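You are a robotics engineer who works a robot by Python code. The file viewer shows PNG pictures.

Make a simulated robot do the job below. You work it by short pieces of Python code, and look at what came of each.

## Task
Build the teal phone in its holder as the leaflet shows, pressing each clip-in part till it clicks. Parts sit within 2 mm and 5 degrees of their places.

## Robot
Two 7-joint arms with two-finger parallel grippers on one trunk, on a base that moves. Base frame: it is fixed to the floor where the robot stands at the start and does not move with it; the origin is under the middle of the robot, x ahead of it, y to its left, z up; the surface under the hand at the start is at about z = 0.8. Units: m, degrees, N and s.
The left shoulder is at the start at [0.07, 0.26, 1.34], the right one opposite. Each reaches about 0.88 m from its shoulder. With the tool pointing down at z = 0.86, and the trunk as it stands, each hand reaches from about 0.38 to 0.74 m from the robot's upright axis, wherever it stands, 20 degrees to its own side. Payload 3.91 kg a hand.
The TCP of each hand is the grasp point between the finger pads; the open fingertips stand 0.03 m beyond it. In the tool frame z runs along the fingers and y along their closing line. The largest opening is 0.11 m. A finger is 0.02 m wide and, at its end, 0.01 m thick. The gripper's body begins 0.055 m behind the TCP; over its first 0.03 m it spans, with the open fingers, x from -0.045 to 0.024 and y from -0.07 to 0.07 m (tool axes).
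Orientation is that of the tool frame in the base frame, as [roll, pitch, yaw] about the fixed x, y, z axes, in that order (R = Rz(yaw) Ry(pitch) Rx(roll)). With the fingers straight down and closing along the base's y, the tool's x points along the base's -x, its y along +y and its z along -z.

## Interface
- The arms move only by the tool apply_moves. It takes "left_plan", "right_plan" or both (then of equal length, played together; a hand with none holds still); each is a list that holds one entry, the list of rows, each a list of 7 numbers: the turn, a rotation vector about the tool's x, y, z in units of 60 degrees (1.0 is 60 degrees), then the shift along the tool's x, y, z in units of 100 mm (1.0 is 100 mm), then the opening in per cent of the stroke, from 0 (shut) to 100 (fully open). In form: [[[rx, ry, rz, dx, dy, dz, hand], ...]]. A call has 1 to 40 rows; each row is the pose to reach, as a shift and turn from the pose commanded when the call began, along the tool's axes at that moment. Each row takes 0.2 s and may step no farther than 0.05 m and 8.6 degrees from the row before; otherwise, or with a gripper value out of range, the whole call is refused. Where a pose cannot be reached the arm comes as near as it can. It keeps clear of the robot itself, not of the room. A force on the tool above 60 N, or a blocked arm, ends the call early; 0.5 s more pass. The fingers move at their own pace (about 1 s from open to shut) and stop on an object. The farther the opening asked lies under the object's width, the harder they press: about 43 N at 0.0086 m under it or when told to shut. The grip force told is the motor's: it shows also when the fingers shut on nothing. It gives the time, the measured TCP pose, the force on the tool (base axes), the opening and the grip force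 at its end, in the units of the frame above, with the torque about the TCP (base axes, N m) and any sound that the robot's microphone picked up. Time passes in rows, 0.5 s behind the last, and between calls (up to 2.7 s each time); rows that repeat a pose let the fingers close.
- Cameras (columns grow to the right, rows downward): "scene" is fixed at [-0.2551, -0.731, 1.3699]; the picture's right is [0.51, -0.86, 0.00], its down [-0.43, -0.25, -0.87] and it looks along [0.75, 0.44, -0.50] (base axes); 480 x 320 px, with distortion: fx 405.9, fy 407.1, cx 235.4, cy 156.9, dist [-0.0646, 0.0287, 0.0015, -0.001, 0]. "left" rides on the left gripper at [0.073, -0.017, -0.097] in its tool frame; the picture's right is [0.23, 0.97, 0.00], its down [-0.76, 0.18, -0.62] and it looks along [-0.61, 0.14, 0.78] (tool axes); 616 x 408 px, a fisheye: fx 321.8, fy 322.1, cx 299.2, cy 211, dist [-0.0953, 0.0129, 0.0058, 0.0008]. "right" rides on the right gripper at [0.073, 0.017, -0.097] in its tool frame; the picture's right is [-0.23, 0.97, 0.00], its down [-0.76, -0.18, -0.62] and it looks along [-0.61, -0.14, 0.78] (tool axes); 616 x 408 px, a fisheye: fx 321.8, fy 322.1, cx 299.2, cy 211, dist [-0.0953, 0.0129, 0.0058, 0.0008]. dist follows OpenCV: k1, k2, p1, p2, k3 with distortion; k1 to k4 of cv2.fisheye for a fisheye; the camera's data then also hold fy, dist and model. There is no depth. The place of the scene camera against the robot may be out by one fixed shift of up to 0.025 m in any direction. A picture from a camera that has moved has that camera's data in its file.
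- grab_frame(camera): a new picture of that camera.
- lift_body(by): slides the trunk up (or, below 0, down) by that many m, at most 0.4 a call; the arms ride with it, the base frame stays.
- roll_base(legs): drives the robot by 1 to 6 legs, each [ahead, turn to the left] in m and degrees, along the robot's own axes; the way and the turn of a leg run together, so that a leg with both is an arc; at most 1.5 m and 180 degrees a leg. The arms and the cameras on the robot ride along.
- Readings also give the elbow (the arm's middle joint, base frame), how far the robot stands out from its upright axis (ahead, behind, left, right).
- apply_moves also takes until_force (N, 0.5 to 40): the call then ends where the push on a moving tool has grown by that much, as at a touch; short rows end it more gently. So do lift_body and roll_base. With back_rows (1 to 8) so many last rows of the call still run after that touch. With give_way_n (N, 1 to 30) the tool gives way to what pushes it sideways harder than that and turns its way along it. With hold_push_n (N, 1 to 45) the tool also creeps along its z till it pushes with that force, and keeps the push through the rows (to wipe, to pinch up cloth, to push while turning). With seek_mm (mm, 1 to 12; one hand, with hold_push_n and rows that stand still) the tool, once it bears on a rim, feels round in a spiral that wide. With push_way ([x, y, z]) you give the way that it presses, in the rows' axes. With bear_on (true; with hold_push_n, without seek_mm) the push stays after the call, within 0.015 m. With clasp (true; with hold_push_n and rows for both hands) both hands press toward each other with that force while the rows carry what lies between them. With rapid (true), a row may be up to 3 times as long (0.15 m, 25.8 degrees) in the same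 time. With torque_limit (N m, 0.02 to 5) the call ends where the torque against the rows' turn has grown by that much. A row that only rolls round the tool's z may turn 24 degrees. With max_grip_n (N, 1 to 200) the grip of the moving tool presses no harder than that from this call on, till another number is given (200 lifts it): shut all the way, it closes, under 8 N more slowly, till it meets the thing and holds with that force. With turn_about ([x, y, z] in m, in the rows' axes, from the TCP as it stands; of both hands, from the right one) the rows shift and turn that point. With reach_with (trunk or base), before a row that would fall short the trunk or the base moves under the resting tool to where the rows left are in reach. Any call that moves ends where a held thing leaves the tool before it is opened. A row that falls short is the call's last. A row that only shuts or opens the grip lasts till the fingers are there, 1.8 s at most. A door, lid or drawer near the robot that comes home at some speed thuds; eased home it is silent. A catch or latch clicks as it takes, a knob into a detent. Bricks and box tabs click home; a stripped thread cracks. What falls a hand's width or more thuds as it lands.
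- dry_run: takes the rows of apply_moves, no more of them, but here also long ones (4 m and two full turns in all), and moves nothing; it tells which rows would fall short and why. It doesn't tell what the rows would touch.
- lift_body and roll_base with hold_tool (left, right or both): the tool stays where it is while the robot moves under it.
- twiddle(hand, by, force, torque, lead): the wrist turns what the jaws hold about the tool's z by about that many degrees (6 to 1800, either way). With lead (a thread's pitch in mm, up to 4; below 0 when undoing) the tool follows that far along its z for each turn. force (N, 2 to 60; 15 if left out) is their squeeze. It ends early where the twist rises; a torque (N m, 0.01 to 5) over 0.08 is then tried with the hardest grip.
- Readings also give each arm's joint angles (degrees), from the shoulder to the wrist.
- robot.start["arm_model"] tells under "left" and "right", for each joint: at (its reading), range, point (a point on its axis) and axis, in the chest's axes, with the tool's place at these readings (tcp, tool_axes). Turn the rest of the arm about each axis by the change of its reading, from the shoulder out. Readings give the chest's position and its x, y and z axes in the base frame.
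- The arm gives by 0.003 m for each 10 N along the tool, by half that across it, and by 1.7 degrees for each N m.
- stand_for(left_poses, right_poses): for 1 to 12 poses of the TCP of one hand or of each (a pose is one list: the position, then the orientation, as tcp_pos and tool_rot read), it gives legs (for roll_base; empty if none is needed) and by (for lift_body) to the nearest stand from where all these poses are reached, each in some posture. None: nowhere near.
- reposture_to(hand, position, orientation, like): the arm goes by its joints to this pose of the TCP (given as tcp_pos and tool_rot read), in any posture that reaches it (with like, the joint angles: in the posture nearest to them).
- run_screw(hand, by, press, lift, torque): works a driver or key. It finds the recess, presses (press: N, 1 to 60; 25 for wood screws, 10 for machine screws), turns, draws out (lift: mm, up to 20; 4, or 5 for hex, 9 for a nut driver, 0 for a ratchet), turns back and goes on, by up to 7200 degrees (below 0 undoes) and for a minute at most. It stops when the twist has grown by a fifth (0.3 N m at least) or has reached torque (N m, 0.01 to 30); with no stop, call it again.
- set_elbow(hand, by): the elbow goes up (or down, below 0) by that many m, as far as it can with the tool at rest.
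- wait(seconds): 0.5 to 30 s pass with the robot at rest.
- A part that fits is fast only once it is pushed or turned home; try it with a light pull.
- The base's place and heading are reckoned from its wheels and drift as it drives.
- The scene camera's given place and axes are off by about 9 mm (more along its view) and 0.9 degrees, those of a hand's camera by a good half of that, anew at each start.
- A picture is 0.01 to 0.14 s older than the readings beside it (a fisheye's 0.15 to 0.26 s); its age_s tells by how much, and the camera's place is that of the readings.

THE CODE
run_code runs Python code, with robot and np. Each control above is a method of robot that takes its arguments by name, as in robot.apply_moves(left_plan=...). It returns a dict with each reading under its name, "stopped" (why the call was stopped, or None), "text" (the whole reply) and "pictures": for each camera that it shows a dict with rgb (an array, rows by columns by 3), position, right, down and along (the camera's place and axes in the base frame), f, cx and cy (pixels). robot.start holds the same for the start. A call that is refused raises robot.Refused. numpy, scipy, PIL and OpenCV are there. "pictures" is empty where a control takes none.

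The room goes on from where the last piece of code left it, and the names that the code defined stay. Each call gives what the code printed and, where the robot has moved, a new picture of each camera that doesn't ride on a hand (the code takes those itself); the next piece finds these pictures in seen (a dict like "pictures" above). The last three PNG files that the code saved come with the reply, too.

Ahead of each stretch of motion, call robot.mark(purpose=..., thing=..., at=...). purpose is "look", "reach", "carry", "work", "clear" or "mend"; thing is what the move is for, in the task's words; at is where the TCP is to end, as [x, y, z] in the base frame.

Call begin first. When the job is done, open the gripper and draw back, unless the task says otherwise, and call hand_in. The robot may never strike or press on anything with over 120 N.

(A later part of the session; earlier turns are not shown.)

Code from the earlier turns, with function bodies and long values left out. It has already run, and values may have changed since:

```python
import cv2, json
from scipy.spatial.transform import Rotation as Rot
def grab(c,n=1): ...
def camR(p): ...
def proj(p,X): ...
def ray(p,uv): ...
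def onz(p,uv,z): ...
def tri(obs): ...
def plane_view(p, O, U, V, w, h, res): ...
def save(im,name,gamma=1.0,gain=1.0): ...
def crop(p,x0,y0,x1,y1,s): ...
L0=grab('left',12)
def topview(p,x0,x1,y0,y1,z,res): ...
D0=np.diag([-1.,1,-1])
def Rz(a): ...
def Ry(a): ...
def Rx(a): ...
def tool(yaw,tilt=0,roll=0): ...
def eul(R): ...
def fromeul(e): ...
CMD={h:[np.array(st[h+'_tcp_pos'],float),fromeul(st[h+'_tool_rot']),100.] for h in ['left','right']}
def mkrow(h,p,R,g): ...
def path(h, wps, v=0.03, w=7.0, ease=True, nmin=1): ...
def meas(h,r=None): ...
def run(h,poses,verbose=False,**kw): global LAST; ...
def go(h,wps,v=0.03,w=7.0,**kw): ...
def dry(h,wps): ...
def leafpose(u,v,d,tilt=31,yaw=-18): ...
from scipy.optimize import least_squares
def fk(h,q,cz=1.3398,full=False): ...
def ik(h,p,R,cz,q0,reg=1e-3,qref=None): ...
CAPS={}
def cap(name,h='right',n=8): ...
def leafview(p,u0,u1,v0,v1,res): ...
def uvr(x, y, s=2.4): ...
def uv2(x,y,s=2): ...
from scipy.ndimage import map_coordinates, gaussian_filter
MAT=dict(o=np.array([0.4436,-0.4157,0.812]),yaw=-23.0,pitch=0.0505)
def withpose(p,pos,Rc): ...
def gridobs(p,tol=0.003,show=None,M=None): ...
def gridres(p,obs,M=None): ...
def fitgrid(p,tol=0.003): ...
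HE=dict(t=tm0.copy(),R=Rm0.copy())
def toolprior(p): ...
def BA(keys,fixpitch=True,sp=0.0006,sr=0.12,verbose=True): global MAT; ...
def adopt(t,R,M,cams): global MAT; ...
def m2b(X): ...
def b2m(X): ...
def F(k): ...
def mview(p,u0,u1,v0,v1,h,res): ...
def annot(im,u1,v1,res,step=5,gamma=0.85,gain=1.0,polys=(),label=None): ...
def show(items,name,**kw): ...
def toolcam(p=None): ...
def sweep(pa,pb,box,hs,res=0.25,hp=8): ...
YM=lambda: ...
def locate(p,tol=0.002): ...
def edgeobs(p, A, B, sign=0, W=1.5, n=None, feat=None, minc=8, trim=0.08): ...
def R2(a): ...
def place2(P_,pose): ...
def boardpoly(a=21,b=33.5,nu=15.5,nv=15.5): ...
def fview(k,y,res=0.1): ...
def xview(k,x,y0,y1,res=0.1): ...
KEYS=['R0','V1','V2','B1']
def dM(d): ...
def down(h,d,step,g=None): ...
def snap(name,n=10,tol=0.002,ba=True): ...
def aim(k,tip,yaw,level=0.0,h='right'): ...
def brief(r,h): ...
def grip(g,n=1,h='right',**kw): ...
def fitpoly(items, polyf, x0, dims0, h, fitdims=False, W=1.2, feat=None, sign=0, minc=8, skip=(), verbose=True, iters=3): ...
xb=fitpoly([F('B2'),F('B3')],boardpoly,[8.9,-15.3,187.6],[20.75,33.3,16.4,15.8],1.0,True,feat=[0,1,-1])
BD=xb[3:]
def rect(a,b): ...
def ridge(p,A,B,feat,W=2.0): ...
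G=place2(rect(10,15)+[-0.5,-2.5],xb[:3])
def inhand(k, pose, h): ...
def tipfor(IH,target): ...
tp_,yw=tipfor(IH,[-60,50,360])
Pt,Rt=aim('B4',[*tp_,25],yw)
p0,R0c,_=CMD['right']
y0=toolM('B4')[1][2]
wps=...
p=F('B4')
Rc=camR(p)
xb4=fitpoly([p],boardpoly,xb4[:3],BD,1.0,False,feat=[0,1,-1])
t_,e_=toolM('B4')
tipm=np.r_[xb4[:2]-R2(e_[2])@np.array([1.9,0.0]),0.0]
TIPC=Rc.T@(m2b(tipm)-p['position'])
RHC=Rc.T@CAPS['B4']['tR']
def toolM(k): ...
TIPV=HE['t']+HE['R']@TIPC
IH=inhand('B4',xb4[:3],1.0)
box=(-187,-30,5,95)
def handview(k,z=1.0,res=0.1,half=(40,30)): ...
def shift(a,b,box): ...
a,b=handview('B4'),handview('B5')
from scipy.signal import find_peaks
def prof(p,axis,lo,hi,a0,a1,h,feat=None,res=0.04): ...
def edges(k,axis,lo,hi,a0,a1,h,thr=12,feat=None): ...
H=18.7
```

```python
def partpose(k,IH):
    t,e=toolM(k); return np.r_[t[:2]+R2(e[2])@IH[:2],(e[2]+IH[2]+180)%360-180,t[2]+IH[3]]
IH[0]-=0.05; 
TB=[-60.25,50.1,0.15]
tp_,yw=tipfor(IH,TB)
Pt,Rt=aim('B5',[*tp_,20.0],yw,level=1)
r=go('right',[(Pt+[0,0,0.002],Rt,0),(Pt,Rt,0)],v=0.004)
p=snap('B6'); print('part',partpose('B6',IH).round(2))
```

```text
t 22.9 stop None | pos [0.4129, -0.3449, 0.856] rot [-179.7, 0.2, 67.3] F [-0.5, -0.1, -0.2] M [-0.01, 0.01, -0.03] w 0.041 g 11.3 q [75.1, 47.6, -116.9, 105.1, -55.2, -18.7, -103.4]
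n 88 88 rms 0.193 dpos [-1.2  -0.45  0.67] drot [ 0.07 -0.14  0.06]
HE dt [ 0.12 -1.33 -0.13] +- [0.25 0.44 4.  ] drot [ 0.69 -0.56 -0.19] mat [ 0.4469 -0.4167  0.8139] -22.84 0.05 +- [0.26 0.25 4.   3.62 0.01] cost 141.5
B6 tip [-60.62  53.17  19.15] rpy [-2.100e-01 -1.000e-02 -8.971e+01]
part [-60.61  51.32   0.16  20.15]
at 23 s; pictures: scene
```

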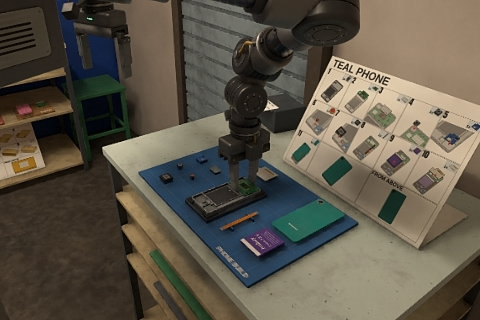

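```python
r_=robot.grab_frame(camera='right'); print(r_['text'],r_['taken'],r_['pictures']['right']['age_s'])
p=snap('B6b'); print('part',partpose('B6b',IH).round(2)); KEYS.remove('B6b')
for k in KEYS[1:]:
    q=CAPS[k]; cp,cR=q['cmd']; print(k,'fit-cmd',np.round((q['tp']-cp)*1e3,2),'meas-cmd',np.round((q['tcp']-cp)*1e3,2),'rot',np.round(Rot.from_matrix(q['tR']@cR.T).as_rotvec(degrees=True),2))
```

```text
taken  0.197
n 88 88 rms 0.194 dpos [-0.76 -0.27  0.6 ] drot [ 0.06 -0.12  0.05]
HE dt [ 0.04 -1.41 -0.13] +- [0.22 0.43 4.  ] drot [ 0.68 -0.55 -0.2 ] mat [ 0.447  -0.4167  0.8138] -22.85 0.05 +- [0.23 0.23 4.   3.61 0.01] cost 156.1
B6b tip [-60.62  53.17  19.15] rpy [-2.100e-01 -1.000e-02 -8.971e+01]
part [-60.61  51.32   0.16  20.15]
V1 fit-cmd [0.43 0.51 0.26] meas-cmd [ 0.1 -0.5  1.5] rot [-0.27 -0.17  0.15]
V2 fit-cmd [ 0.66 -1.86 -0.02] meas-cmd [ 0.4 -0.7 -0.4] rot [0.02 0.02 0.07]
B1 fit-cmd [-0.1  -0.02 -0.36] meas-cmd [-0.02 -0.43 -0.9 ] rot [0.   0.22 0.05]
B2 fit-cmd [1.36 0.53 1.28] meas-cmd [1.91 0.32 0.25] rot [ 0.08  0.17 -0.16]
B3 fit-cmd [-0.58 -1.09 -0.39] meas-cmd [0. 0. 0.] rot [ 0.05  0.13 -0.05]
B4 fit-cmd [-0.3  -1.12 -0.44] meas-cmd [0.3 0.  0. ] rot [ 0.1   0.14 -0.07]
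B5 fit-cmd [-1.47 -2.53  0.14] meas-cmd [-1.27 -2.09  0.91] rot [-0.08  0.02  0.05]
B6 fit-cmd [-1.24 -1.29 -0.71] meas-cmd [-0.27 -1.5  -1.71] rot [-0.01  0.23  0.07]
at 23 s; pictures: none, as the robot has not moved
```

```python
del CAPS['B6b']
Pt,Rt=aim('B6',[*tp_,19.3],yw,level=0)
r=run('right',[(Pt,Rt,0)])
p=snap('B7'); print('part',partpose('B7',IH).round(2))
```

```text
t 23.4 stop None | pos [0.4129, -0.345, 0.8585] rot [-179.7, 0.2, 67.3] F [0.1, 0.3, 0.0] M [0.03, 0.02, -0.02] w 0.041 g 11.6 q [75.2, 47.8, -116.9, 105.0, -55.3, -18.6, -103.6]
n 88 88 rms 0.192 dpos [-0.85 -0.03 -1.41] drot [ 0.08 -0.13  0.  ]
HE dt [ 0.04 -1.46 -0.12] +- [0.22 0.43 4.  ] drot [ 0.68 -0.54 -0.19] mat [ 0.447  -0.4167  0.814 ] -22.85 0.05 +- [0.23 0.23 4.   3.61 0.01] cost 159.1
B7 tip [-60.13  52.49  19.15] rpy [-2.000e-01 -1.000e-02 -8.972e+01]
part [-60.12  50.64   0.15  20.15]
at 23 s; pictures: scene
```

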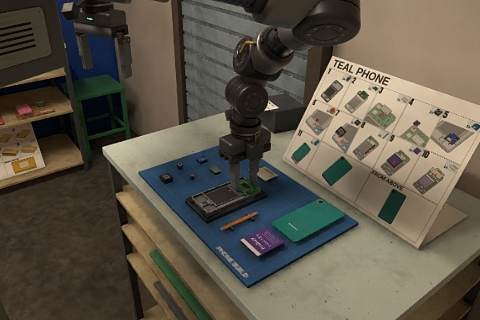

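```python
Pt,Rt=aim('B7',[*tp_,18.6],yw,level=0)
r=run('right',[(Pt,Rt,0)])
p=snap('B8'); pp=partpose('B8',IH); print('part',pp.round(2))
POCK=np.array([[-38.85,15.9],[-38.85,84.1],[-81.65,84.1],[-81.65,15.9]])
box=(-95,-28,5,95)
show([(F('B8'),box,18.4,0.065)],'a.png',polys=[(POCK,(255,0,0)),(place2(boardpoly(*BD),pp),(0,255,255))])
fitpoly([F('B8')],boardpoly,pp[:3],BD,pp[3],False,feat=[-0.5,1,-0.5])
edges('B8',1,76,90,-135,-95,18.4);edges('B8',1,10,32,-148,-135,18.4);edges('B8',0,-60,-33,73,80,18.4);edges('B8',0,-186,-174,58,76,18.4)
```

```text
t 23.9 stop None | pos [0.4125, -0.3459, 0.8568] rot [-179.7, 0.2, 67.3] F [0.5, -0.7, -0.6] M [0.0, 0.0, 0.02] w 0.041 g 10.9 q [75.1, 47.8, -117.0, 104.9, -55.1, -18.6, -103.8]
n 88 88 rms 0.182 dpos [ 0.36 -0.24  1.14] drot [ 0.03 -0.16  0.03]
HE dt [ 0.04 -1.41 -0.11] +- [0.21 0.42 4.  ] drot [ 0.67 -0.54 -0.19] mat [ 0.447  -0.4167  0.8139] -22.85 0.05 +- [0.22 0.21 4.   3.61 0.01] cost 173.4
B8 tip [-59.03  51.67  19.88] rpy [-1.700e-01 -1.000e-02 -8.973e+01]
part [-59.02  49.82   0.15  20.88]
pose [-59.03  49.7    0.3 ] dims [20.83 33.73 15.94 15.91] edges [(np.int64(0), 17, -0.04), (np.int64(1), 5, 0.01), (np.int64(2), 5, -0.09), (np.int64(3), 8, -0.05), (np.int64(4), 18, -0.02), (np.int64(5), 12, -0.03)]
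B8 v @-135..-95 h18.4 cam(125,141): [(82.57, 128), (84.01, -43), (86.18, -96), (87.62, -18), (88.54, 42)]
B8 v @-148..-135 h18.4 cam(125,141): [(12.58, -19), (14.12, 50), (16.29, -75), (19.23, 63), (27.8, -72), (31.18, 49)]
B8 u @73..80 h18.4 cam(-43,141): [(-59.69, -42), (-56.55, 14), (-54.47, -69), (-53.45, 25), (-51.95, 28), (-49.31, 15), (-38.72, 16), (-36.91, -116), (-35.98, 18)]
B8 u @58..76 h18.4 cam(-43,141): [(-182.94, 50), (-180.93, -82), (-175.09, 58)]
at 24 s; pictures: scene, a.png
```

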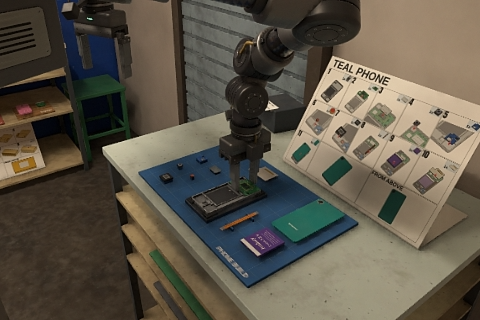

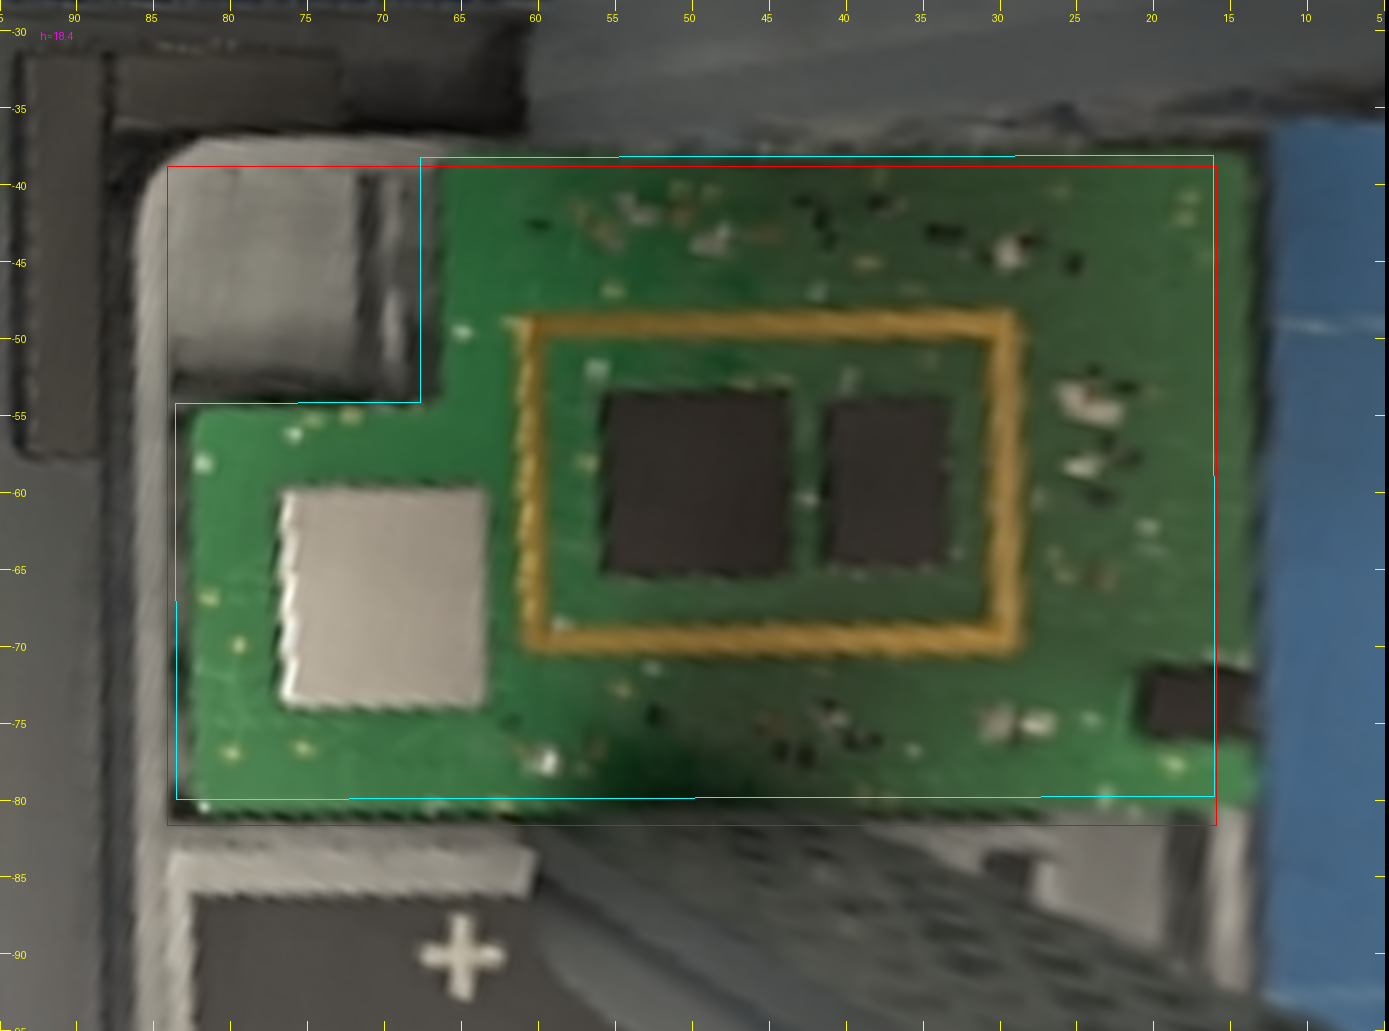

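```python
def cmdtip(k):
    cp,cR=CAPS[k]['cmd']; return b2m(cp+cR@TIPV)
def err(k): return toolM(k)[0]-cmdtip(k)
for k in ('B5','B6','B7','B8'): print(k,err(k).round(2))
def aimm(keys,tip,yaw,level=0):
    k=keys[-1]; e=np.mean([err(j) for j in keys],0); return aim(k,np.array(tip)+err(k)-e,yaw,level)
Pt,Rt=aimm(['B6','B7','B8'],[*tp_,18.7],yw)
r=run('right',[(Pt,Rt,0)]*3)
p=snap('B9'); pp=partpose('B9',IH); print('part',pp.round(2),err('B9').round(2))
```

```text
B5 [-0.58 -3.17  0.19]
B6 [-0.94 -1.95 -0.66]
B7 [-0.81 -1.42 -0.81]
B8 [ 0.42 -1.69  0.48]
t 24.6 stop None | pos [0.4122, -0.3466, 0.858] rot [-179.7, 0.2, 67.3] F [0.1, 0.0, 0.9] M [0.01, -0.02, 0.01] w 0.041 g 10.6 q [75.0, 47.8, -117.0, 105.0, -55.1, -18.7, -103.7]
   extra {'left_mean force': [0.0, 0.38, 0.17], 'right_mean force': [0.31, 0.01, 0.05]}
n 87 87 rms 0.185 dpos [-0.51 -0.6  -0.68] drot [ 0.02 -0.16  0.05]
HE dt [-0.04 -1.44 -0.12] +- [0.2  0.42 4.  ] drot [ 0.65 -0.53 -0.2 ] mat [ 0.447  -0.4166  0.814 ] -22.85 0.05 +- [0.21 0.2  4.   3.61 0.01] cost 187.7
B9 tip [-59.99  51.17  18.47] rpy [ -0.18   0.   -89.74]
part [-59.98  49.32   0.14  19.47] [-0.18 -2.41 -0.49]
at 25 s; pictures: scene
```

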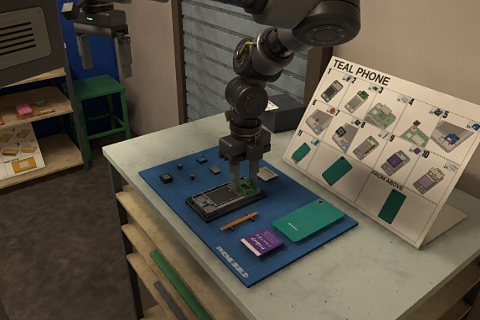

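```python
def snapq(name,n=8):
    # quick: only this picture's pose, mount and mat held
    p=cap(name,n=n); tp,tR=toolprior(p); q=withpose(p,tp+tR@HE['t'],tR@HE['R'])
    for t in (0.0025,0.0007):
        obs=gridobs(q,t)
        def cam(x): 
            R=Rot.from_rotvec(x[3:]).as_matrix()@tR; return withpose(p,tp+x[:3]+R@HE['t'],R@HE['R']),tp+x[:3],R
        s=least_squares(lambda x:np.r_[gridres(cam(x)[0],obs)/0.35,x[:3]/0.001,x[3:]/np.radians(0.12)],np.zeros(6),loss='soft_l1',x_scale=0.001)
        q,p['tp'],p['tR']=cam(s.x)
    p['fit']=q; p['obs']=obs; t,e=toolM(name); print(name,'tip',t.round(2),'rpy',e.round(2),'n',len(obs),'rms',gridres(q,obs).std().round(2),'err',err(name).round(2)); return p
ks=['B5','B6','B7','B8','B9']
for i in range(3):
    Pt,Rt=aimm(ks,[*tp_,19.0],yw)
    r=run('right',[(Pt,Rt,0)])
    k=f'B1{i}'; p=snapq(k); ks.append(k); pp=partpose(k,IH); print('part',pp.round(2))
    if abs(pp[0]-TB[0])<0.42 and abs(pp[1]-TB[1])<0.25 and pp[3]<20.8: break
```

```text
t 25.2 stop None | pos [0.4121, -0.345, 0.8574] rot [-179.7, 0.2, 67.3] F [0.4, -0.7, 0.2] M [0.0, 0.0, 0.01] w 0.041 g 11.4 q [75.1, 47.7, -116.9, 104.9, -55.2, -18.6, -103.7]
B10 tip [-60.07  51.23  18.45] rpy [-1.900e-01 -1.000e-02 -8.972e+01] n 87 rms 0.19 err [-0.24 -2.8  -0.76]
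part [-60.06  49.38   0.16  19.45]
t 25.5 stop None | pos [0.4122, -0.3449, 0.8574] rot [-179.7, 0.2, 67.3] F [0.1, -0.7, 1.0] M [-0.02, -0.04, 0.01] w 0.041 g 11.1 q [75.1, 47.7, -116.9, 104.9, -55.2, -18.6, -103.7]
B11 tip [-59.25  51.85  19.17] rpy [-1.900e-01 -2.000e-02 -8.972e+01] n 88 rms 0.18 err [ 0.62 -2.3  -0.12]
part [-59.24  50.     0.16  20.17]
t 26.1 stop None | pos [0.4125, -0.3461, 0.858] rot [-179.7, 0.2, 67.3] F [-0.8, -0.3, -0.4] M [0.0, 0.0, 0.04] w 0.041 g 12.2 q [75.0, 47.8, -116.9, 105.1, -55.2, -18.7, -103.6]
B12 tip [-59.25  51.94  19.19] rpy [-1.800e-01 -1.000e-02 -8.972e+01] n 88 rms 0.19 err [ 0.76 -2.22 -0.08]
part [-59.24  50.09   0.16  20.19]
at 26 s; pictures: scene
```

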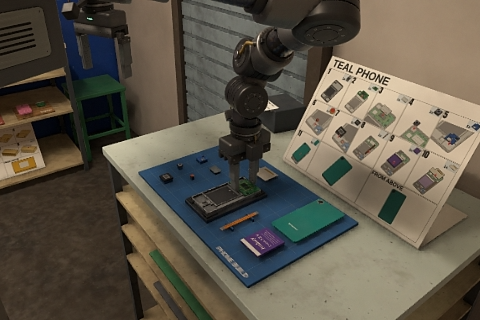

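```python
def leftpose():
    p=grab('left',8); q,obs=fitgrid(p,0.008); print('left cam',b2m(q['position']).round(2),eul(camR(q)).round(2),'given',p['position']); return p
q,_=fitgrid(L0,0.008); print('left cam0',b2m(q['position']).round(2),eul(camR(q)).round(2))
L1=leftpose()
print(shift(L0['rgb'],L1['rgb'],(190,40,400,170)))
for k in ['B5','B6','B7','B8','B9','B10','B11','B12']:
    p=CAPS[k]; print(k,cmdtip(k).round(2),toolM(k)[0].round(2),b2m(p['tcp']).round(2),b2m(p['position']).round(2),p['age_s'],shift(handview('B5'),handview(k),(130,80,470,700))[1])
p=snapq('B12b')
```

```text
n 144 142 rms 0.232 dpos [-6.24  1.36  9.84] drot [-0.25 -0.08 -0.36]
left cam0 [-330.67  235.91  398.57] [141.38   0.29 102.8 ]
n 118 118 rms 0.169 dpos [-10.32  -3.39   7.78] drot [ 0.2  -0.64 -0.02]
left cam [-332.28  229.74  396.41] [ 1.4074e+02 -4.0000e-02  1.0315e+02] given [ 0.2403 -0.0725  1.2026]
(0.999, array([ 0.11, -0.05]), [[0.9998000264167786, 0.0010000000474974513], [-0.0, 1.0009000301361084]])
B5 [-61.77  51.57  25.41] [-62.36  48.46  25.67] [-61.97  48.47  50.33] [-44.59 120.79 146.73] 0.196 [0. 0.]
B6 [-59.68  55.06  19.74] [-60.63  53.17  19.14] [-59.26  52.87  42.03] [-43.45 126.59 140.23] 0.197 [ 0.03 -0.01]
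B7 [-59.32  53.84  19.89] [-60.13  52.48  19.15] [-59.23  52.77  44.53] [-41.88 125.19 141.63] 0.198 [0.1  0.01]
B8 [-59.44  53.3   19.34] [-59.03  51.67  19.88] [-59.24  51.79  42.83] [-41.92 123.98 140.13] 0.198 [-0.02 -0.02]
B9 [-59.81  53.58  18.96] [-59.99  51.17  18.47] [-59.25  51.03  44.03] [-42.79 125.02 139.53] 0.198 [ 0.12 -0.01]
B10 [-59.84  54.03  19.2 ] [-60.07  51.23  18.45] [-59.96  52.46  43.43] [-42.72 126.14 139.93] 0.199 [ 0.12 -0.  ]
B11 [-59.87  54.15  19.3 ] [-59.25  51.85  19.17] [-59.91  52.59  43.43] [-42.62 126.18 139.93] 0.199 [0.   0.01]
B12 [-60.01  54.16  19.27] [-59.25  51.94  19.19] [-59.17  51.6   44.03] [-42.97 123.65 140.93] 0.199 [0.01 0.01]
B12b tip [-59.25  51.94  19.19] rpy [-1.800e-01 -1.000e-02 -8.972e+01] n 88 rms 0.18 err [ 0.76 -2.22 -0.08]
at 26 s; pictures: none, as the robot has not moved
```

```python
del CAPS['B12b']
LAST=robot.wait(seconds=0.5); brief(LAST,'right')
p=snapq('B13'); print(partpose('B13',IH).round(2))
```

```text
t 26.6 stop None | pos [0.4125, -0.3462, 0.8579] rot [-179.7, 0.2, 67.3] F [-0.1, 0.9, 0.4] M [-0.02, -0.03, 0.0] w 0.041 g 11.3 q [75.0, 47.8, -116.9, 105.1, -55.2, -18.8, -103.6]
   extra {'left_mean force': [-0.17, 0.0, 0.06], 'right_mean force': [-0.12, 0.07, -0.07]}
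B13 tip [-60.48  51.58  18.9 ] rpy [-2.000e-01 -1.000e-02 -8.972e+01] n 89 rms 0.2 err [-0.47 -2.58 -0.37]
[-60.47  49.73   0.15  19.9 ]
at 27 s; pictures: scene
```

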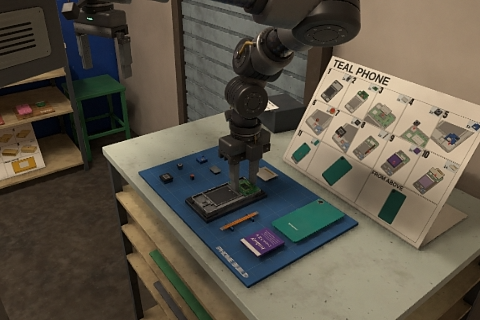

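```python
for a,b in (('B9','B10'),('B10','B11'),('B11','B12'),('B12','B13')):
    A,B=CAPS[a]['rgb'],CAPS[b]['rgb']
    print(a,b,'bg',shift(A,B,(90,90,215,240))[:2],'board',shift(A,B,(275,120,345,220))[:2],'body',shift(A,B,(380,300,540,340))[:2])
d=np.abs(CAPS['B12']['rgb']-CAPS['B13']['rgb'])*4
save(np.rot90(cv2.resize(d,None,fx=2,fy=2),2),'a.png')
L2=grab('left',8); print('left',shift(L1['rgb'],L2['rgb'],(190,40,400,170)))
p=snapq('B13b'); del CAPS['B13b']
```

```text
B9 B10 bg (0.999, array([0.13, 0.02])) board (0.997, array([0.03, 0.01])) body (0.999, array([ 0.02, -0.04]))
B10 B11 bg (0.998, array([-0.15,  0.59])) board (0.986, array([-0.04,  0.14])) body (0.999, array([-0.02,  0.01]))
B11 B12 bg (0.999, array([0.13, 0.1 ])) board (0.998, array([0.02, 0.02])) body (1.0, array([0.01, 0.01]))
B12 B13 bg (0.996, array([ 1.18, -0.79])) board (0.983, array([-0.02, -0.09])) body (0.999, array([-0.04,  0.01]))
left (1.0, array([-0.02,  0.  ]), [[0.9998000264167786, 0.0006000000284984708], [9.999999747378752e-05, 1.0]])
B13b tip [-60.48  51.58  18.9 ] rpy [-2.000e-01 -1.000e-02 -8.972e+01] n 89 rms 0.2 err [-0.47 -2.58 -0.37]
at 27 s; pictures: a.png
```

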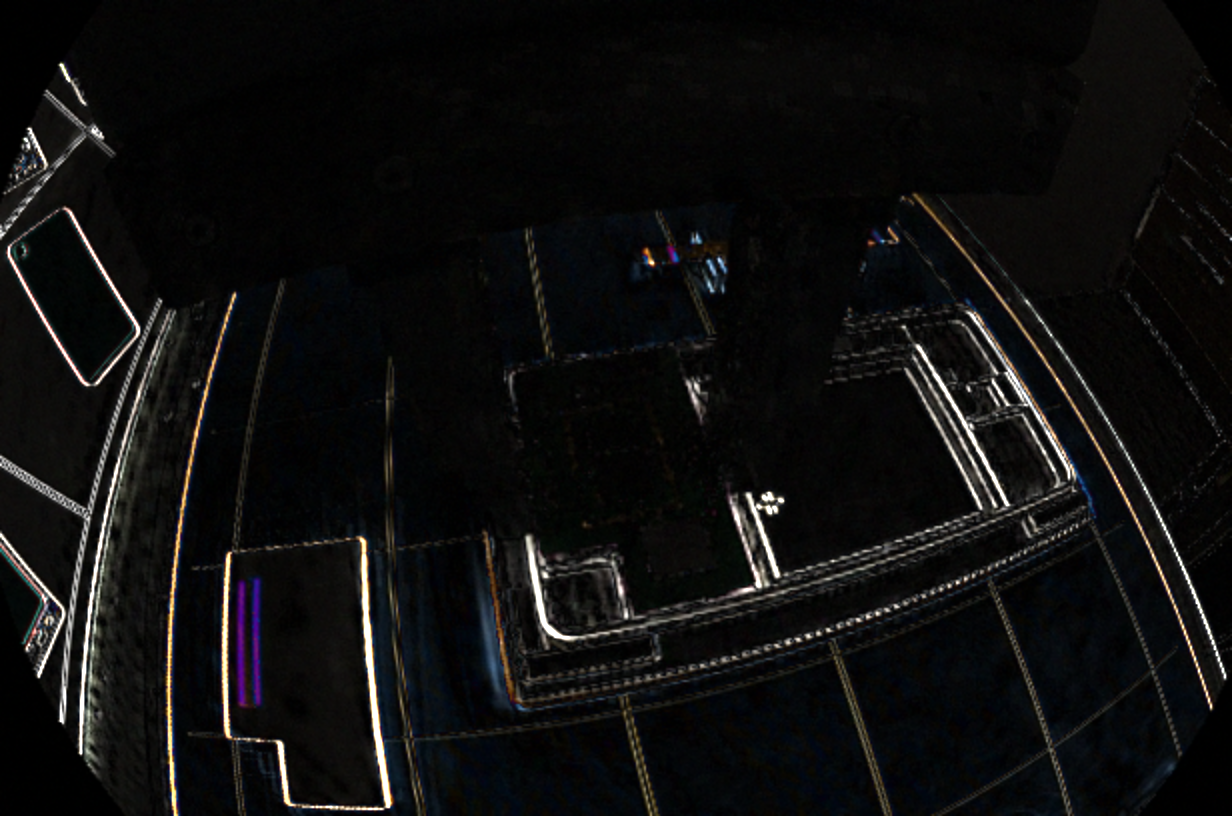

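```python
def settle(s=0.5):
    global LAST
    LAST=robot.wait(seconds=s); return LAST
IH[0]+=0.1
tp_,yw=tipfor(IH,TB)
Pt,Rt=aimm(['B9','B11','B13'],[*tp_,18.9],yw)
print('cmd change',(b2m(Pt)-b2m(CMD['right'][0])).round(2))
r=run('right',[(Pt,Rt,0)]); brief(settle(),'right')
p=snapq('B14'); print(partpose('B14',IH).round(2))
```

```text
cmd change [-0.24  0.32 -0.04]
t 27.1 stop None | pos [0.4124, -0.3457, 0.857] rot [-179.7, 0.2, 67.3] F [0.7, 0.3, 0.1] M [-0.03, 0.01, 0.01] w 0.041 g 10.6 q [75.0, 47.7, -116.9, 104.9, -55.2, -18.7, -103.6]
t 27.6 stop None | pos [0.4122, -0.3455, 0.857] rot [-179.7, 0.2, 67.3] F [0.2, 0.3, 0.6] M [-0.01, 0.01, -0.01] w 0.041 g 11.3 q [75.0, 47.6, -116.9, 104.9, -55.2, -18.7, -103.6]
   extra {'left_mean force': [0.2, 0.35, 0.17], 'right_mean force': [0.33, -0.13, -0.41]}
B14 tip [-59.63  52.22  18.67] rpy [-2.000e-01 -2.000e-02 -8.972e+01] n 88 rms 0.19 err [ 0.62 -2.26 -0.56]
[-59.62  50.27   0.16  19.67]
at 28 s; pictures: scene
```

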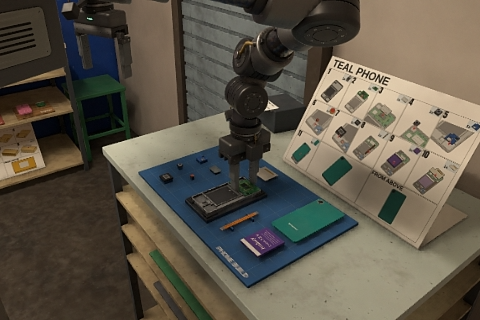

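```python
ks=['B9','B11','B13','B14']
for i in range(3):
    Pt,Rt=aimm(ks,[*tp_,18.9],yw)
    print('cmd change',(b2m(Pt)-b2m(CMD['right'][0])).round(2))
    r=run('right',[(Pt,Rt,0)]); settle()
    k=f'B{15+i}'; p=snapq(k); ks.append(k); pp=partpose(k,IH); print('part',pp.round(2))
    if abs(pp[0]-TB[0])<0.42 and abs(pp[1]-TB[1])<0.27 and pp[3]<20.8: break
```

```text
cmd change [-0.16 -0.04  0.06]
t 27.9 stop None | pos [0.4122, -0.3455, 0.857] rot [-179.7, 0.2, 67.3] F [0.5, 0.9, -0.6] M [0.01, 0.01, 0.01] w 0.041 g 11.4 q [75.0, 47.6, -116.9, 104.9, -55.2, -18.7, -103.6]
B15 tip [-59.68  52.24  18.66] rpy [-2.000e-01 -2.000e-02 -8.971e+01] n 88 rms 0.2 err [ 0.73 -2.2  -0.63]
part [-59.67  50.29   0.16  19.66]
cmd change [-0.12 -0.04  0.05]
t 28.7 stop None | pos [0.4123, -0.3455, 0.857] rot [-179.7, 0.2, 67.3] F [0.1, 0.7, 0.3] M [0.02, -0.02, 0.0] w 0.041 g 11.0 q [75.0, 47.6, -116.9, 104.9, -55.2, -18.7, -103.6]
B16 tip [-59.67  52.22  18.67] rpy [-2.000e-01 -2.000e-02 -8.972e+01] n 88 rms 0.19 err [ 0.85 -2.18 -0.67]
part [-59.66  50.27   0.16  19.67]
cmd change [-0.1  -0.03  0.04]
t 29.5 stop None | pos [0.4122, -0.3455, 0.857] rot [-179.7, 0.2, 67.3] F [-0.2, 0.7, 0.0] M [0.0, 0.0, 0.02] w 0.041 g 11.0 q [75.0, 47.6, -116.9, 104.9, -55.2, -18.7, -103.6]
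B17 tip [-59.67  52.22  18.67] rpy [-2.000e-01 -2.000e-02 -8.971e+01] n 88 rms 0.2 err [ 0.95 -2.15 -0.71]
part [-59.66  50.27   0.16  19.67]
at 30 s; pictures: scene
```

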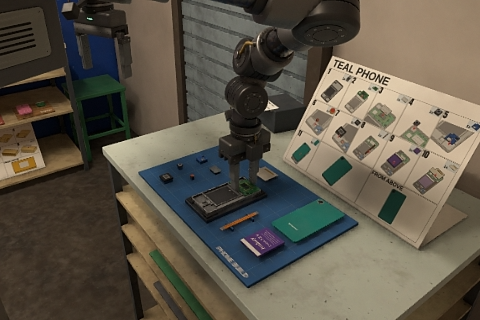

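```python
def nudge(d,n=1,dyaw=0):
    p,R,g=CMD['right']; R2_=Rz(dyaw)@R; r=run('right',[(p+R@TIPV-R2_@TIPV+dM(d),R2_,g)]*n); r2=settle(); print('   after wait',r2['right_tcp_pos'],r2['right_mean force']); return r
nudge([-0.25,-0.1,0.25])
p=snapq('B18'); pp=partpose('B18',IH); print('part',pp.round(2))
```

```text
t 30.3 stop None | pos [0.4123, -0.3455, 0.857] rot [-179.7, 0.2, 67.3] F [-0.1, 0.8, -0.8] M [-0.01, -0.02, -0.02] w 0.041 g 11.4 q [75.0, 47.6, -116.9, 104.9, -55.2, -18.7, -103.6]
   after wait [0.4123, -0.3455, 0.857] [0.25, 0.1, 0.18]
B18 tip [-59.68  52.23  18.67] rpy [-2.000e-01 -2.000e-02 -8.972e+01] n 88 rms 0.19 err [ 1.19 -2.04 -0.95]
part [-59.67  50.28   0.16  19.67]
at 31 s; pictures: scene
```

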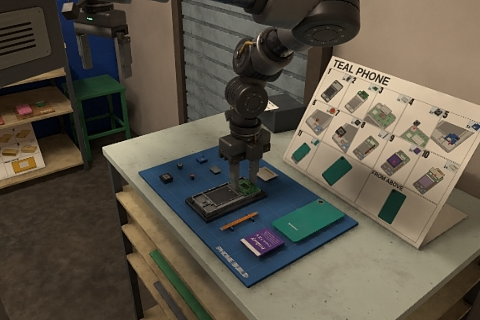

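```python
nudge([0.15,0.0,-0.65],n=2)
p=snapq('B19'); pp=partpose('B19',IH); print('part',pp.round(2))
```

```text
t 31.3 stop None | pos [0.4123, -0.3455, 0.857] rot [-179.7, 0.2, 67.3] F [0.1, 0.2, 0.2] M [-0.01, 0.02, 0.0] w 0.041 g 11.4 q [75.0, 47.6, -116.9, 104.9, -55.2, -18.7, -103.6]
   after wait [0.4123, -0.3455, 0.857] [0.13, 0.17, 0.12]
B19 tip [-59.68  52.22  18.66] rpy [-2.000e-01 -2.000e-02 -8.972e+01] n 88 rms 0.19 err [ 1.04 -2.05 -0.31]
part [-59.67  50.27   0.16  19.66]
at 32 s; pictures: scene
```

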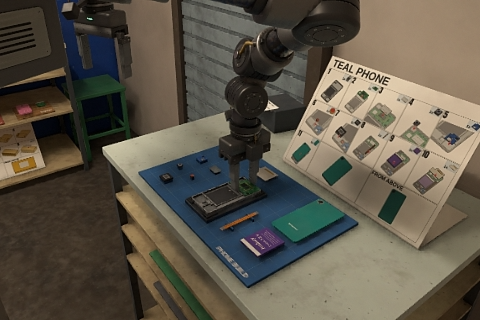

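```python
r=grip(46/1.1); settle()
p=snapq('B20')
box=(-95,-28,5,95)
show([(F('B20'),box,14.8,0.065)],'a.png',polys=[(place2(boardpoly(*BD),TB),(0,255,255))])
```

```text
t 32.6 stop None | pos [0.412, -0.3451, 0.8562] rot [180.0, -0.3, 67.4] F [-0.6, 1.1, 0.1] M [0.0, 0.02, 0.0] w 0.0459 g 0.0 q [74.8, 48.0, -116.9, 105.3, -54.6, -19.1, -103.9]
   extra {'left_mean force': [-0.01, -0.04, -0.08], 'right_mean force': [-0.15, -0.06, 0.67]}
B20 tip [-60.26  52.04  18.02] rpy [ 7.000e-02  3.900e-01 -8.974e+01] n 84 rms 0.19 err [ 0.46 -2.23 -0.96]
at 33 s; pictures: scene, a.png
```

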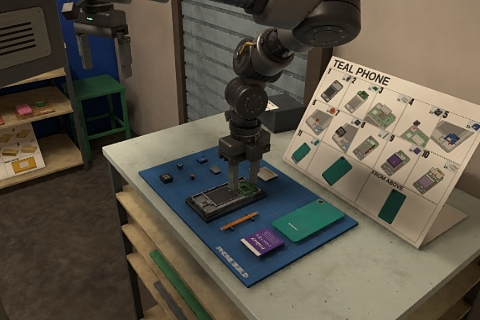

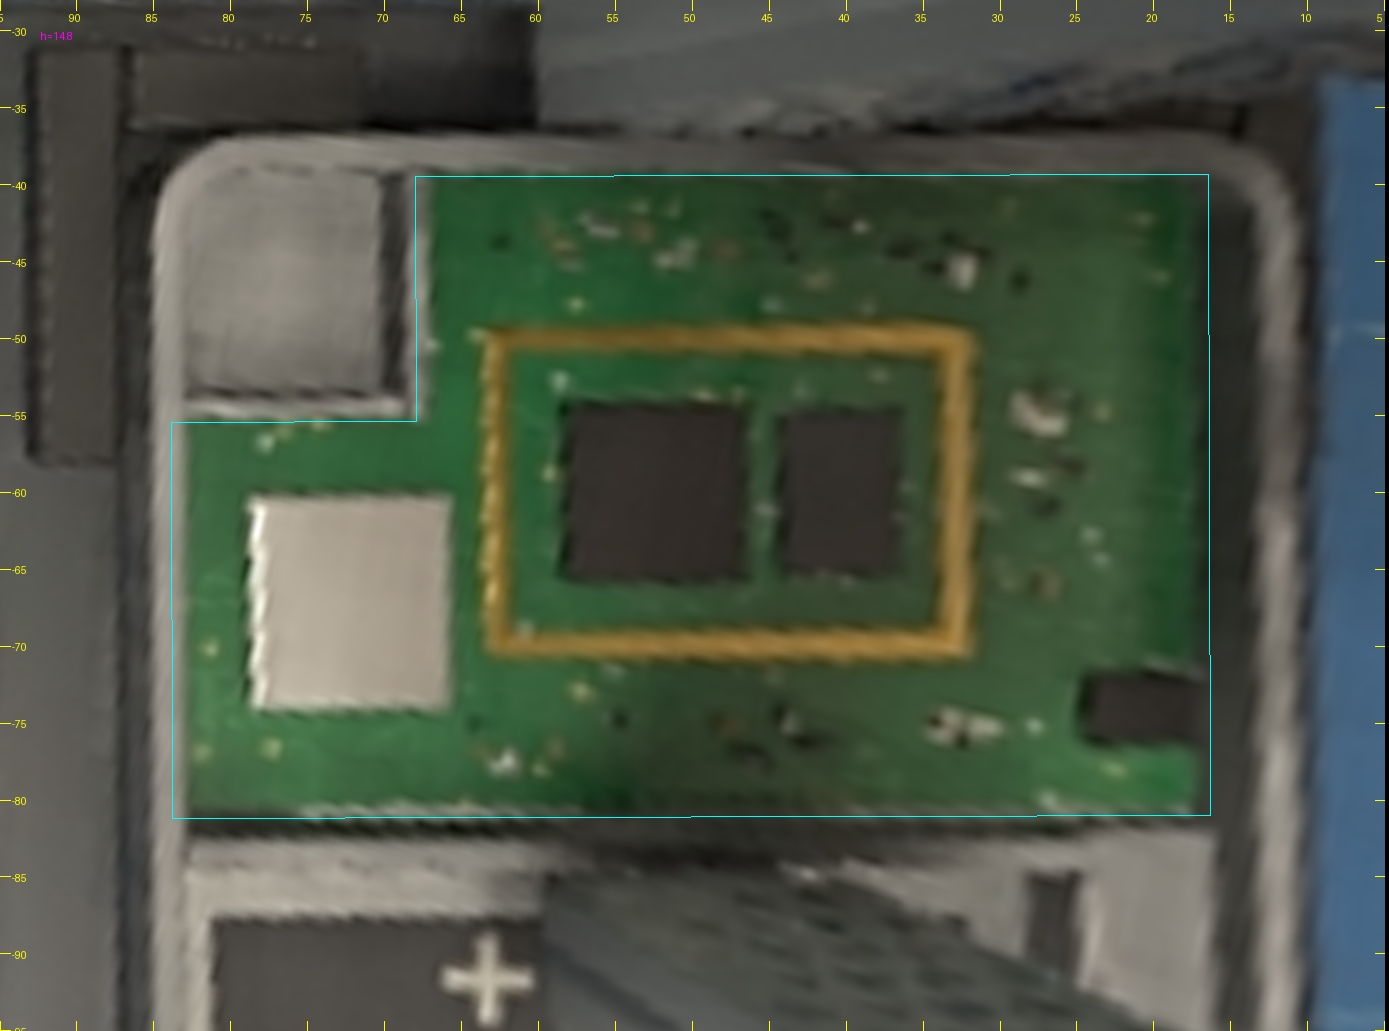

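```python
def pts3(xy,x):
    # x: u,v,yaw,h,slope_u,slope_v
    xy=np.asarray(xy,float); P2=xy@R2(x[2]).T
    return np.concatenate([P2+np.array(x[:2]),(x[3]+P2@np.array(x[4:6]))[...,None]],-1)
def samp(p,X,sig=0.0):
    uv=proj(p,m2b(X)); co=[uv[...,1],uv[...,0]]
    return np.stack([map_coordinates(gaussian_filter(p['rgb'][...,i],sig) if sig else p['rgb'][...,i],co,order=1) for i in range(3)],-1)
def lnorm(a,s=10):
    a=np.log(a+10); a=gaussian_filter(a,(1.5,1.5,0)); return a-gaussian_filter(a,(s,s,0))
def align(pT,xT,p,x0,ext,free=(0,1,2,3,4,5),res=0.2,mask=None):
    a=np.arange(ext[0],ext[1],res); b=np.arange(ext[2],ext[3],res); xy=np.stack(np.meshgrid(a,b,indexing='ij'),-1)
    T=lnorm(samp(pT,pts3(xy,xT))); x0=np.array(x0,float); free=list(free); m=np.ones(xy.shape[:2],bool) if mask is None else mask(xy[...,0],xy[...,1])
    def f(y):
        x=x0.copy(); x[free]+=y; return (lnorm(samp(p,pts3(xy,x)))-T)[m].ravel()
    sc=np.array([1,1,1,1,.02,.02])[free]
    def jac(y): return np.stack([(f(y+np.eye(len(y))[i]*sc[i]*.05)-f(y-np.eye(len(y))[i]*sc[i]*.05))/(sc[i]*.1) for i in range(len(y))],-1)
    s=least_squares(f,np.zeros(len(free)),jac=jac,x_scale=sc,loss='soft_l1',f_scale=0.1,max_nfev=25)
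    x=x0.copy(); x[free]+=s.x; print('align',x[:4].round(2),'slopes',x[4:].round(3),'rms',f(s.x).std().round(3),'/',T.std().round(3)); return x
XB3=np.r_[xb[:3],1.0,0,0]
x=align(F('B3'),XB3,F('B18'),[-59.7,50.2,0.15,19.7,0,0],(-18,17,-30,30),mask=lambda a,b:~((a>2)&(b>15)))
x=align(F('B3'),XB3,F('B20'),[-60,50.2,0.15,14.8,0,0],(-18,17,-30,30),mask=lambda a,b:~((a>2)&(b>15)))
```

```text
align [-59.81  50.14   0.34  19.27] slopes [ 0.002 -0.012] rms 0.087 / 0.157
align [-60.19  50.28   0.09  13.6 ] slopes [ 0.008 -0.008] rms 0.083 / 0.157
at 33 s; pictures: none, as the robot has not moved
```

```python
Pt,Rt=aim('B20',[-60.25,48,19.8],yw,level=0)
robot.mark(purpose='work',thing='main board',at=(Pt-[0,0,0.005]).tolist())
g0=CMD['right'][2]
poses=[(CMD['right'][0]+[0,0,0.002],Rt,g0*0.7),(Pt+[0,0,0.001],Rt,g0*0.35),(Pt+[0,0,0.001],Rt,0),(Pt,Rt,0)]+[(Pt-np.array([0,0,0.001*(i+1)]),Rt,0) for i in range(12)]
r=run('right',poses,until_force=12,verbose=True,max_grip_n=30)
settle(); brief(LAST,'right')
p=snapq('B21')
save(np.rot90(crop(p,150,30,470,260,4),2),'a.png',0.8)
```

```text
t 37.5 stop stopped in row 16 (right hand): the force on the tool changed by as much as was asked; the commanded pose now lies on the row's line, as far along as the tool got | pos [0.4105, -0.3489, 0.8532] rot [-179.8, -0.1, 67.5] F [0.8, -0.4, 0.7] M [-0.03, -0.04, 0.02] w 0.0 g 25.4 q [74.4, 48.3, -116.8, 104.7, -54.5, -19.1, -104.6]
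t: 37.5
left_tcp_pos: [0.3123, -0.0536, 1.106]
left_tool_rot: [-180.0, 0.0, 180.0]
left_ft_force: [0.2, -0.8, 0.3]
left_moment: [-0.02, 0.01, 0.05]
left_gripper_width: 0.11
left_grasp_force: 0.1
left_joint angles: [116.1, -14.8, -107.5, 119.3, -56.9, 10.8, -136.6]
left_elbow: [0.3946, 0.1341, 1.4894]
right_tcp_pos: [0.4105, -0.3489, 0.8532]
right_tool_rot: [-179.8, -0.1, 67.5]
right_ft_force: [0.8, -0.4, 0.7]
right_moment: [-0.03, -0.04, 0.02]
right_gripper_width: 0.0
right_grasp_force: 25.4
right_joint angles: [74.4, 48.3, -116.8, 104.7, -54.5, -19.1, -104.6]
right_elbow: [0.3286, -0.5225, 1.2535]
right joints allow a turn about the tool's z of: [280.0, -70.0]
trunk travel left (down, up): [-0.851, 0.089]
robot x, y, heading: [-0.0004, 0.0007, -0.2]
stands out: [0.494, 0.284, 0.33, 0.604]
chest position: [0.0002, 0.0001, 1.3416]
chest axes: [[1.0, 0.0, 0.0001], [0.0, 1.0, 0.0001], [-0.0001, -0.0001, 1.0]]
stopped in row 16 (right hand): the force on the tool changed by as much as was asked; the commanded pose now lies on the row's line, as far along as the tool got
t 38.0 stop None | pos [0.4105, -0.3488, 0.8532] rot [-179.8, -0.1, 67.5] F [0.1, -0.6, 1.7] M [0.0, -0.01, -0.03] w 0.0 g 26.1 q [74.4, 48.3, -116.8, 104.7, -54.5, -19.1, -104.6]
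   extra {'left_mean force': [0.45, 0.06, -0.13], 'right_mean force': [0.42, -0.13, 1.26]}
B21 tip [-60.13  48.28  15.09] rpy [ 2.000e-02  1.900e-01 -8.973e+01] n 86 rms 0.2 err [-0.13 -0.68 -0.14]
at 38 s; pictures: scene, a.png
```

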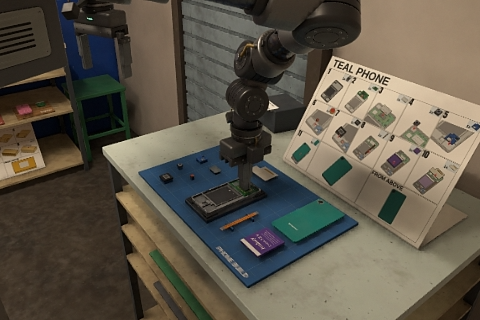

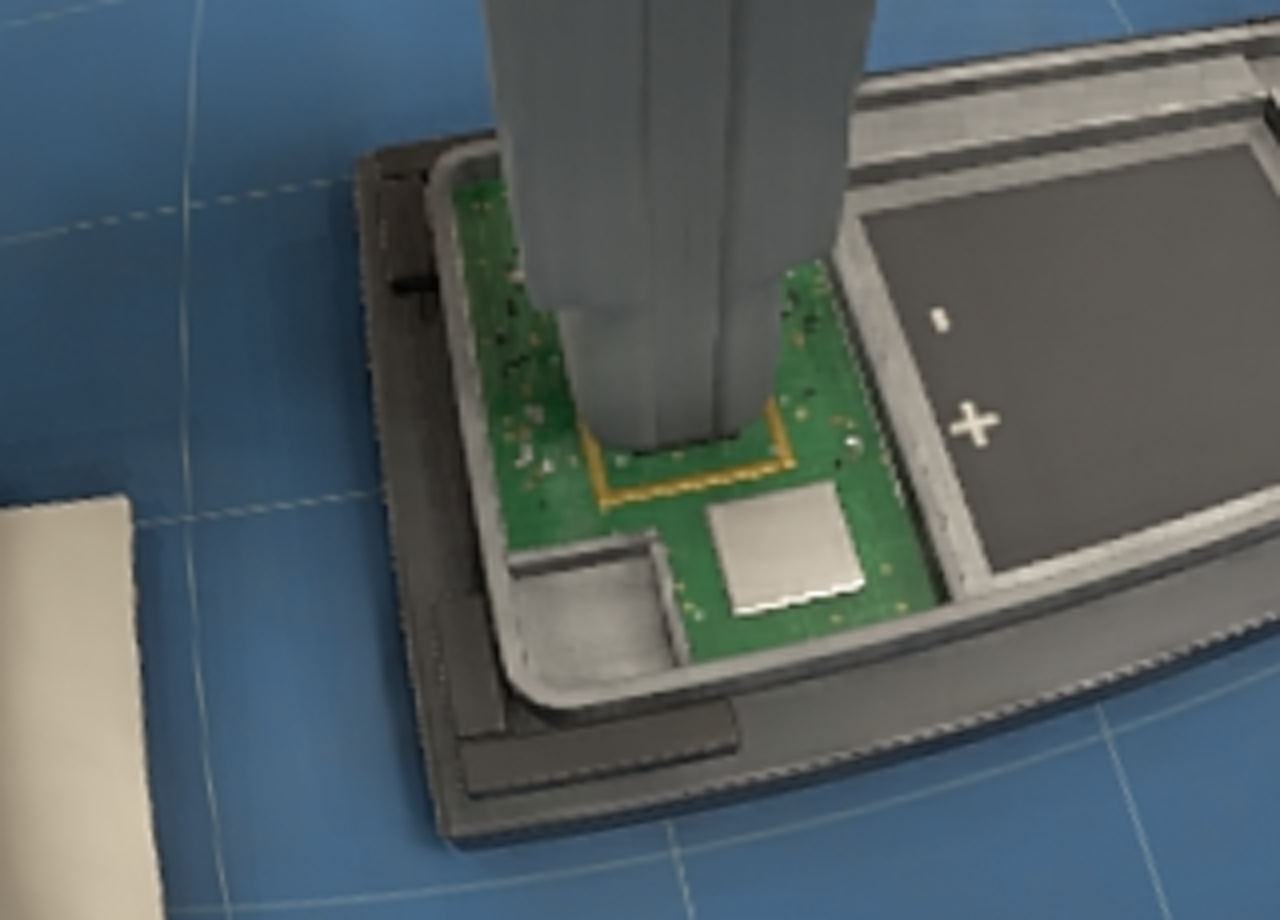

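```python
p_,R_,g_=CMD['right']
r=run('right',[(p_,R_,0)]*4,hold_push_n=25,verbose=True)
settle(); brief(LAST,'right')
p=snapq('B22')
```

```text
t 39.0 stop None | pos [0.4099, -0.3469, 0.8526] rot [179.7, -0.1, 67.4] F [-0.2, -3.8, 23.4] M [-0.07, -0.04, 0.05] w 0.0 g 25.2 q [74.1, 48.2, -116.7, 104.5, -54.2, -19.4, -104.9]
   extra {'left_mean force': [-0.44, -0.22, -0.22], 'right_mean force': [-0.32, -3.36, 17.85]}
t: 39.0
left_tcp_pos: [0.3109, -0.0533, 1.1059]
left_tool_rot: [-180.0, 0.1, 180.0]
left_ft_force: [0.9, -0.1, -1.1]
left_mean force: [-0.44, -0.22, -0.22]
left_moment: [0.01, 0.01, -0.04]
left_gripper_width: 0.11
left_grasp_force: 0.0
left_joint angles: [116.0, -14.8, -107.6, 119.3, -56.9, 10.7, -136.6]
left_elbow: [0.3946, 0.1341, 1.4894]
right_tcp_pos: [0.4099, -0.3469, 0.8526]
right_tool_rot: [179.7, -0.1, 67.4]
right_ft_force: [-0.2, -3.8, 23.4]
right_mean force: [-0.32, -3.36, 17.85]
right_moment: [-0.07, -0.04, 0.05]
right_gripper_width: 0.0
right_grasp_force: 25.2
right_joint angles: [74.1, 48.2, -116.7, 104.5, -54.2, -19.4, -104.9]
right_elbow: [0.3278, -0.5249, 1.2542]
right joints allow a turn about the tool's z of: [280.0, -70.0]
trunk travel left (down, up): [-0.851, 0.089]
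robot x, y, heading: [-0.0004, 0.0007, -0.2]
stands out: [0.493, 0.284, 0.331, 0.603]
chest position: [-0.0024, 0.0019, 1.3405]
chest axes: [[1.0, -0.0002, 0.0015], [0.0002, 1.0, -0.0008], [-0.0015, 0.0008, 1.0]]
t 39.5 stop None | pos [0.4099, -0.3468, 0.8526] rot [179.7, -0.2, 67.4] F [0.1, -4.2, 23.5] M [-0.06, -0.04, 0.02] w 0.0 g 25.4 q [74.1, 48.3, -116.7, 104.5, -54.2, -19.5, -104.9]
   extra {'left_mean force': [-0.07, -0.25, -0.12], 'right_mean force': [0.24, -3.83, 24.04]}
B22 tip [-60.15  48.54  14.58] rpy [  0.47   0.25 -89.68] n 85 rms 0.2 err [-0.14 -0.41 -0.65]
at 39 s; pictures: scene
```

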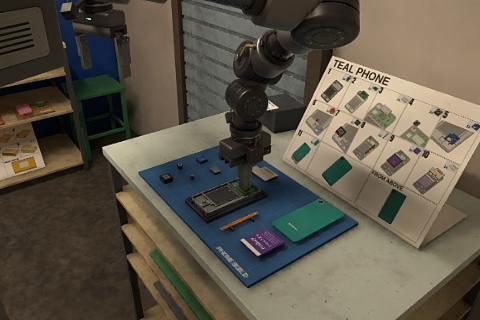

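```python
box=(-90,-45,150,200)
hs=np.arange(4,14,0.1)
print(sweep(F('V1'),F('V2'),(-78,-56,160,192),hs),sweep(F('R0'),F('V2'),(-78,-56,160,192),hs))
show([(F(k),box,9,0.1) for k in ('V2','V1','R0')],'a.png')
# gold frame relative to the board
def goldfit(k,xB):
    G=np.array([-0.5,-2.5,10.7,14.45])
    for it in range(2):
        P_=place2(rect(G[2],G[3])+G[:2],xB[:3]); o=[ridge(F(k),[*P_[i],xB[3]+0.2],[*P_[(i+1)%4],xB[3]+0.2],[1,0,-0.5],W=1.8)[0] for i in range(4)]
        G+=[(-o[0]+o[2])/2,(-o[1]+o[3])/2,-(o[0]+o[2])/2,-(o[1]+o[3])/2]
    print(k,'gold centre in board',G.round(2),'in mat',place2(G[:2],xB[:3]).round(2)); return G
goldfit('B3',XB3); goldfit('B20',[-60.19,50.15,0.09,14.0])
```

```text
(8.0, 0.809) (9.0, 0.8)
B3 gold centre in board [ 0.21 -3.02  9.99 15.01] in mat [  8.27 -12.64]
B20 gold centre in board [ 0.17 -2.65 10.   15.1 ] in mat [-60.01  47.5 ]
at 39 s; pictures: a.png
```

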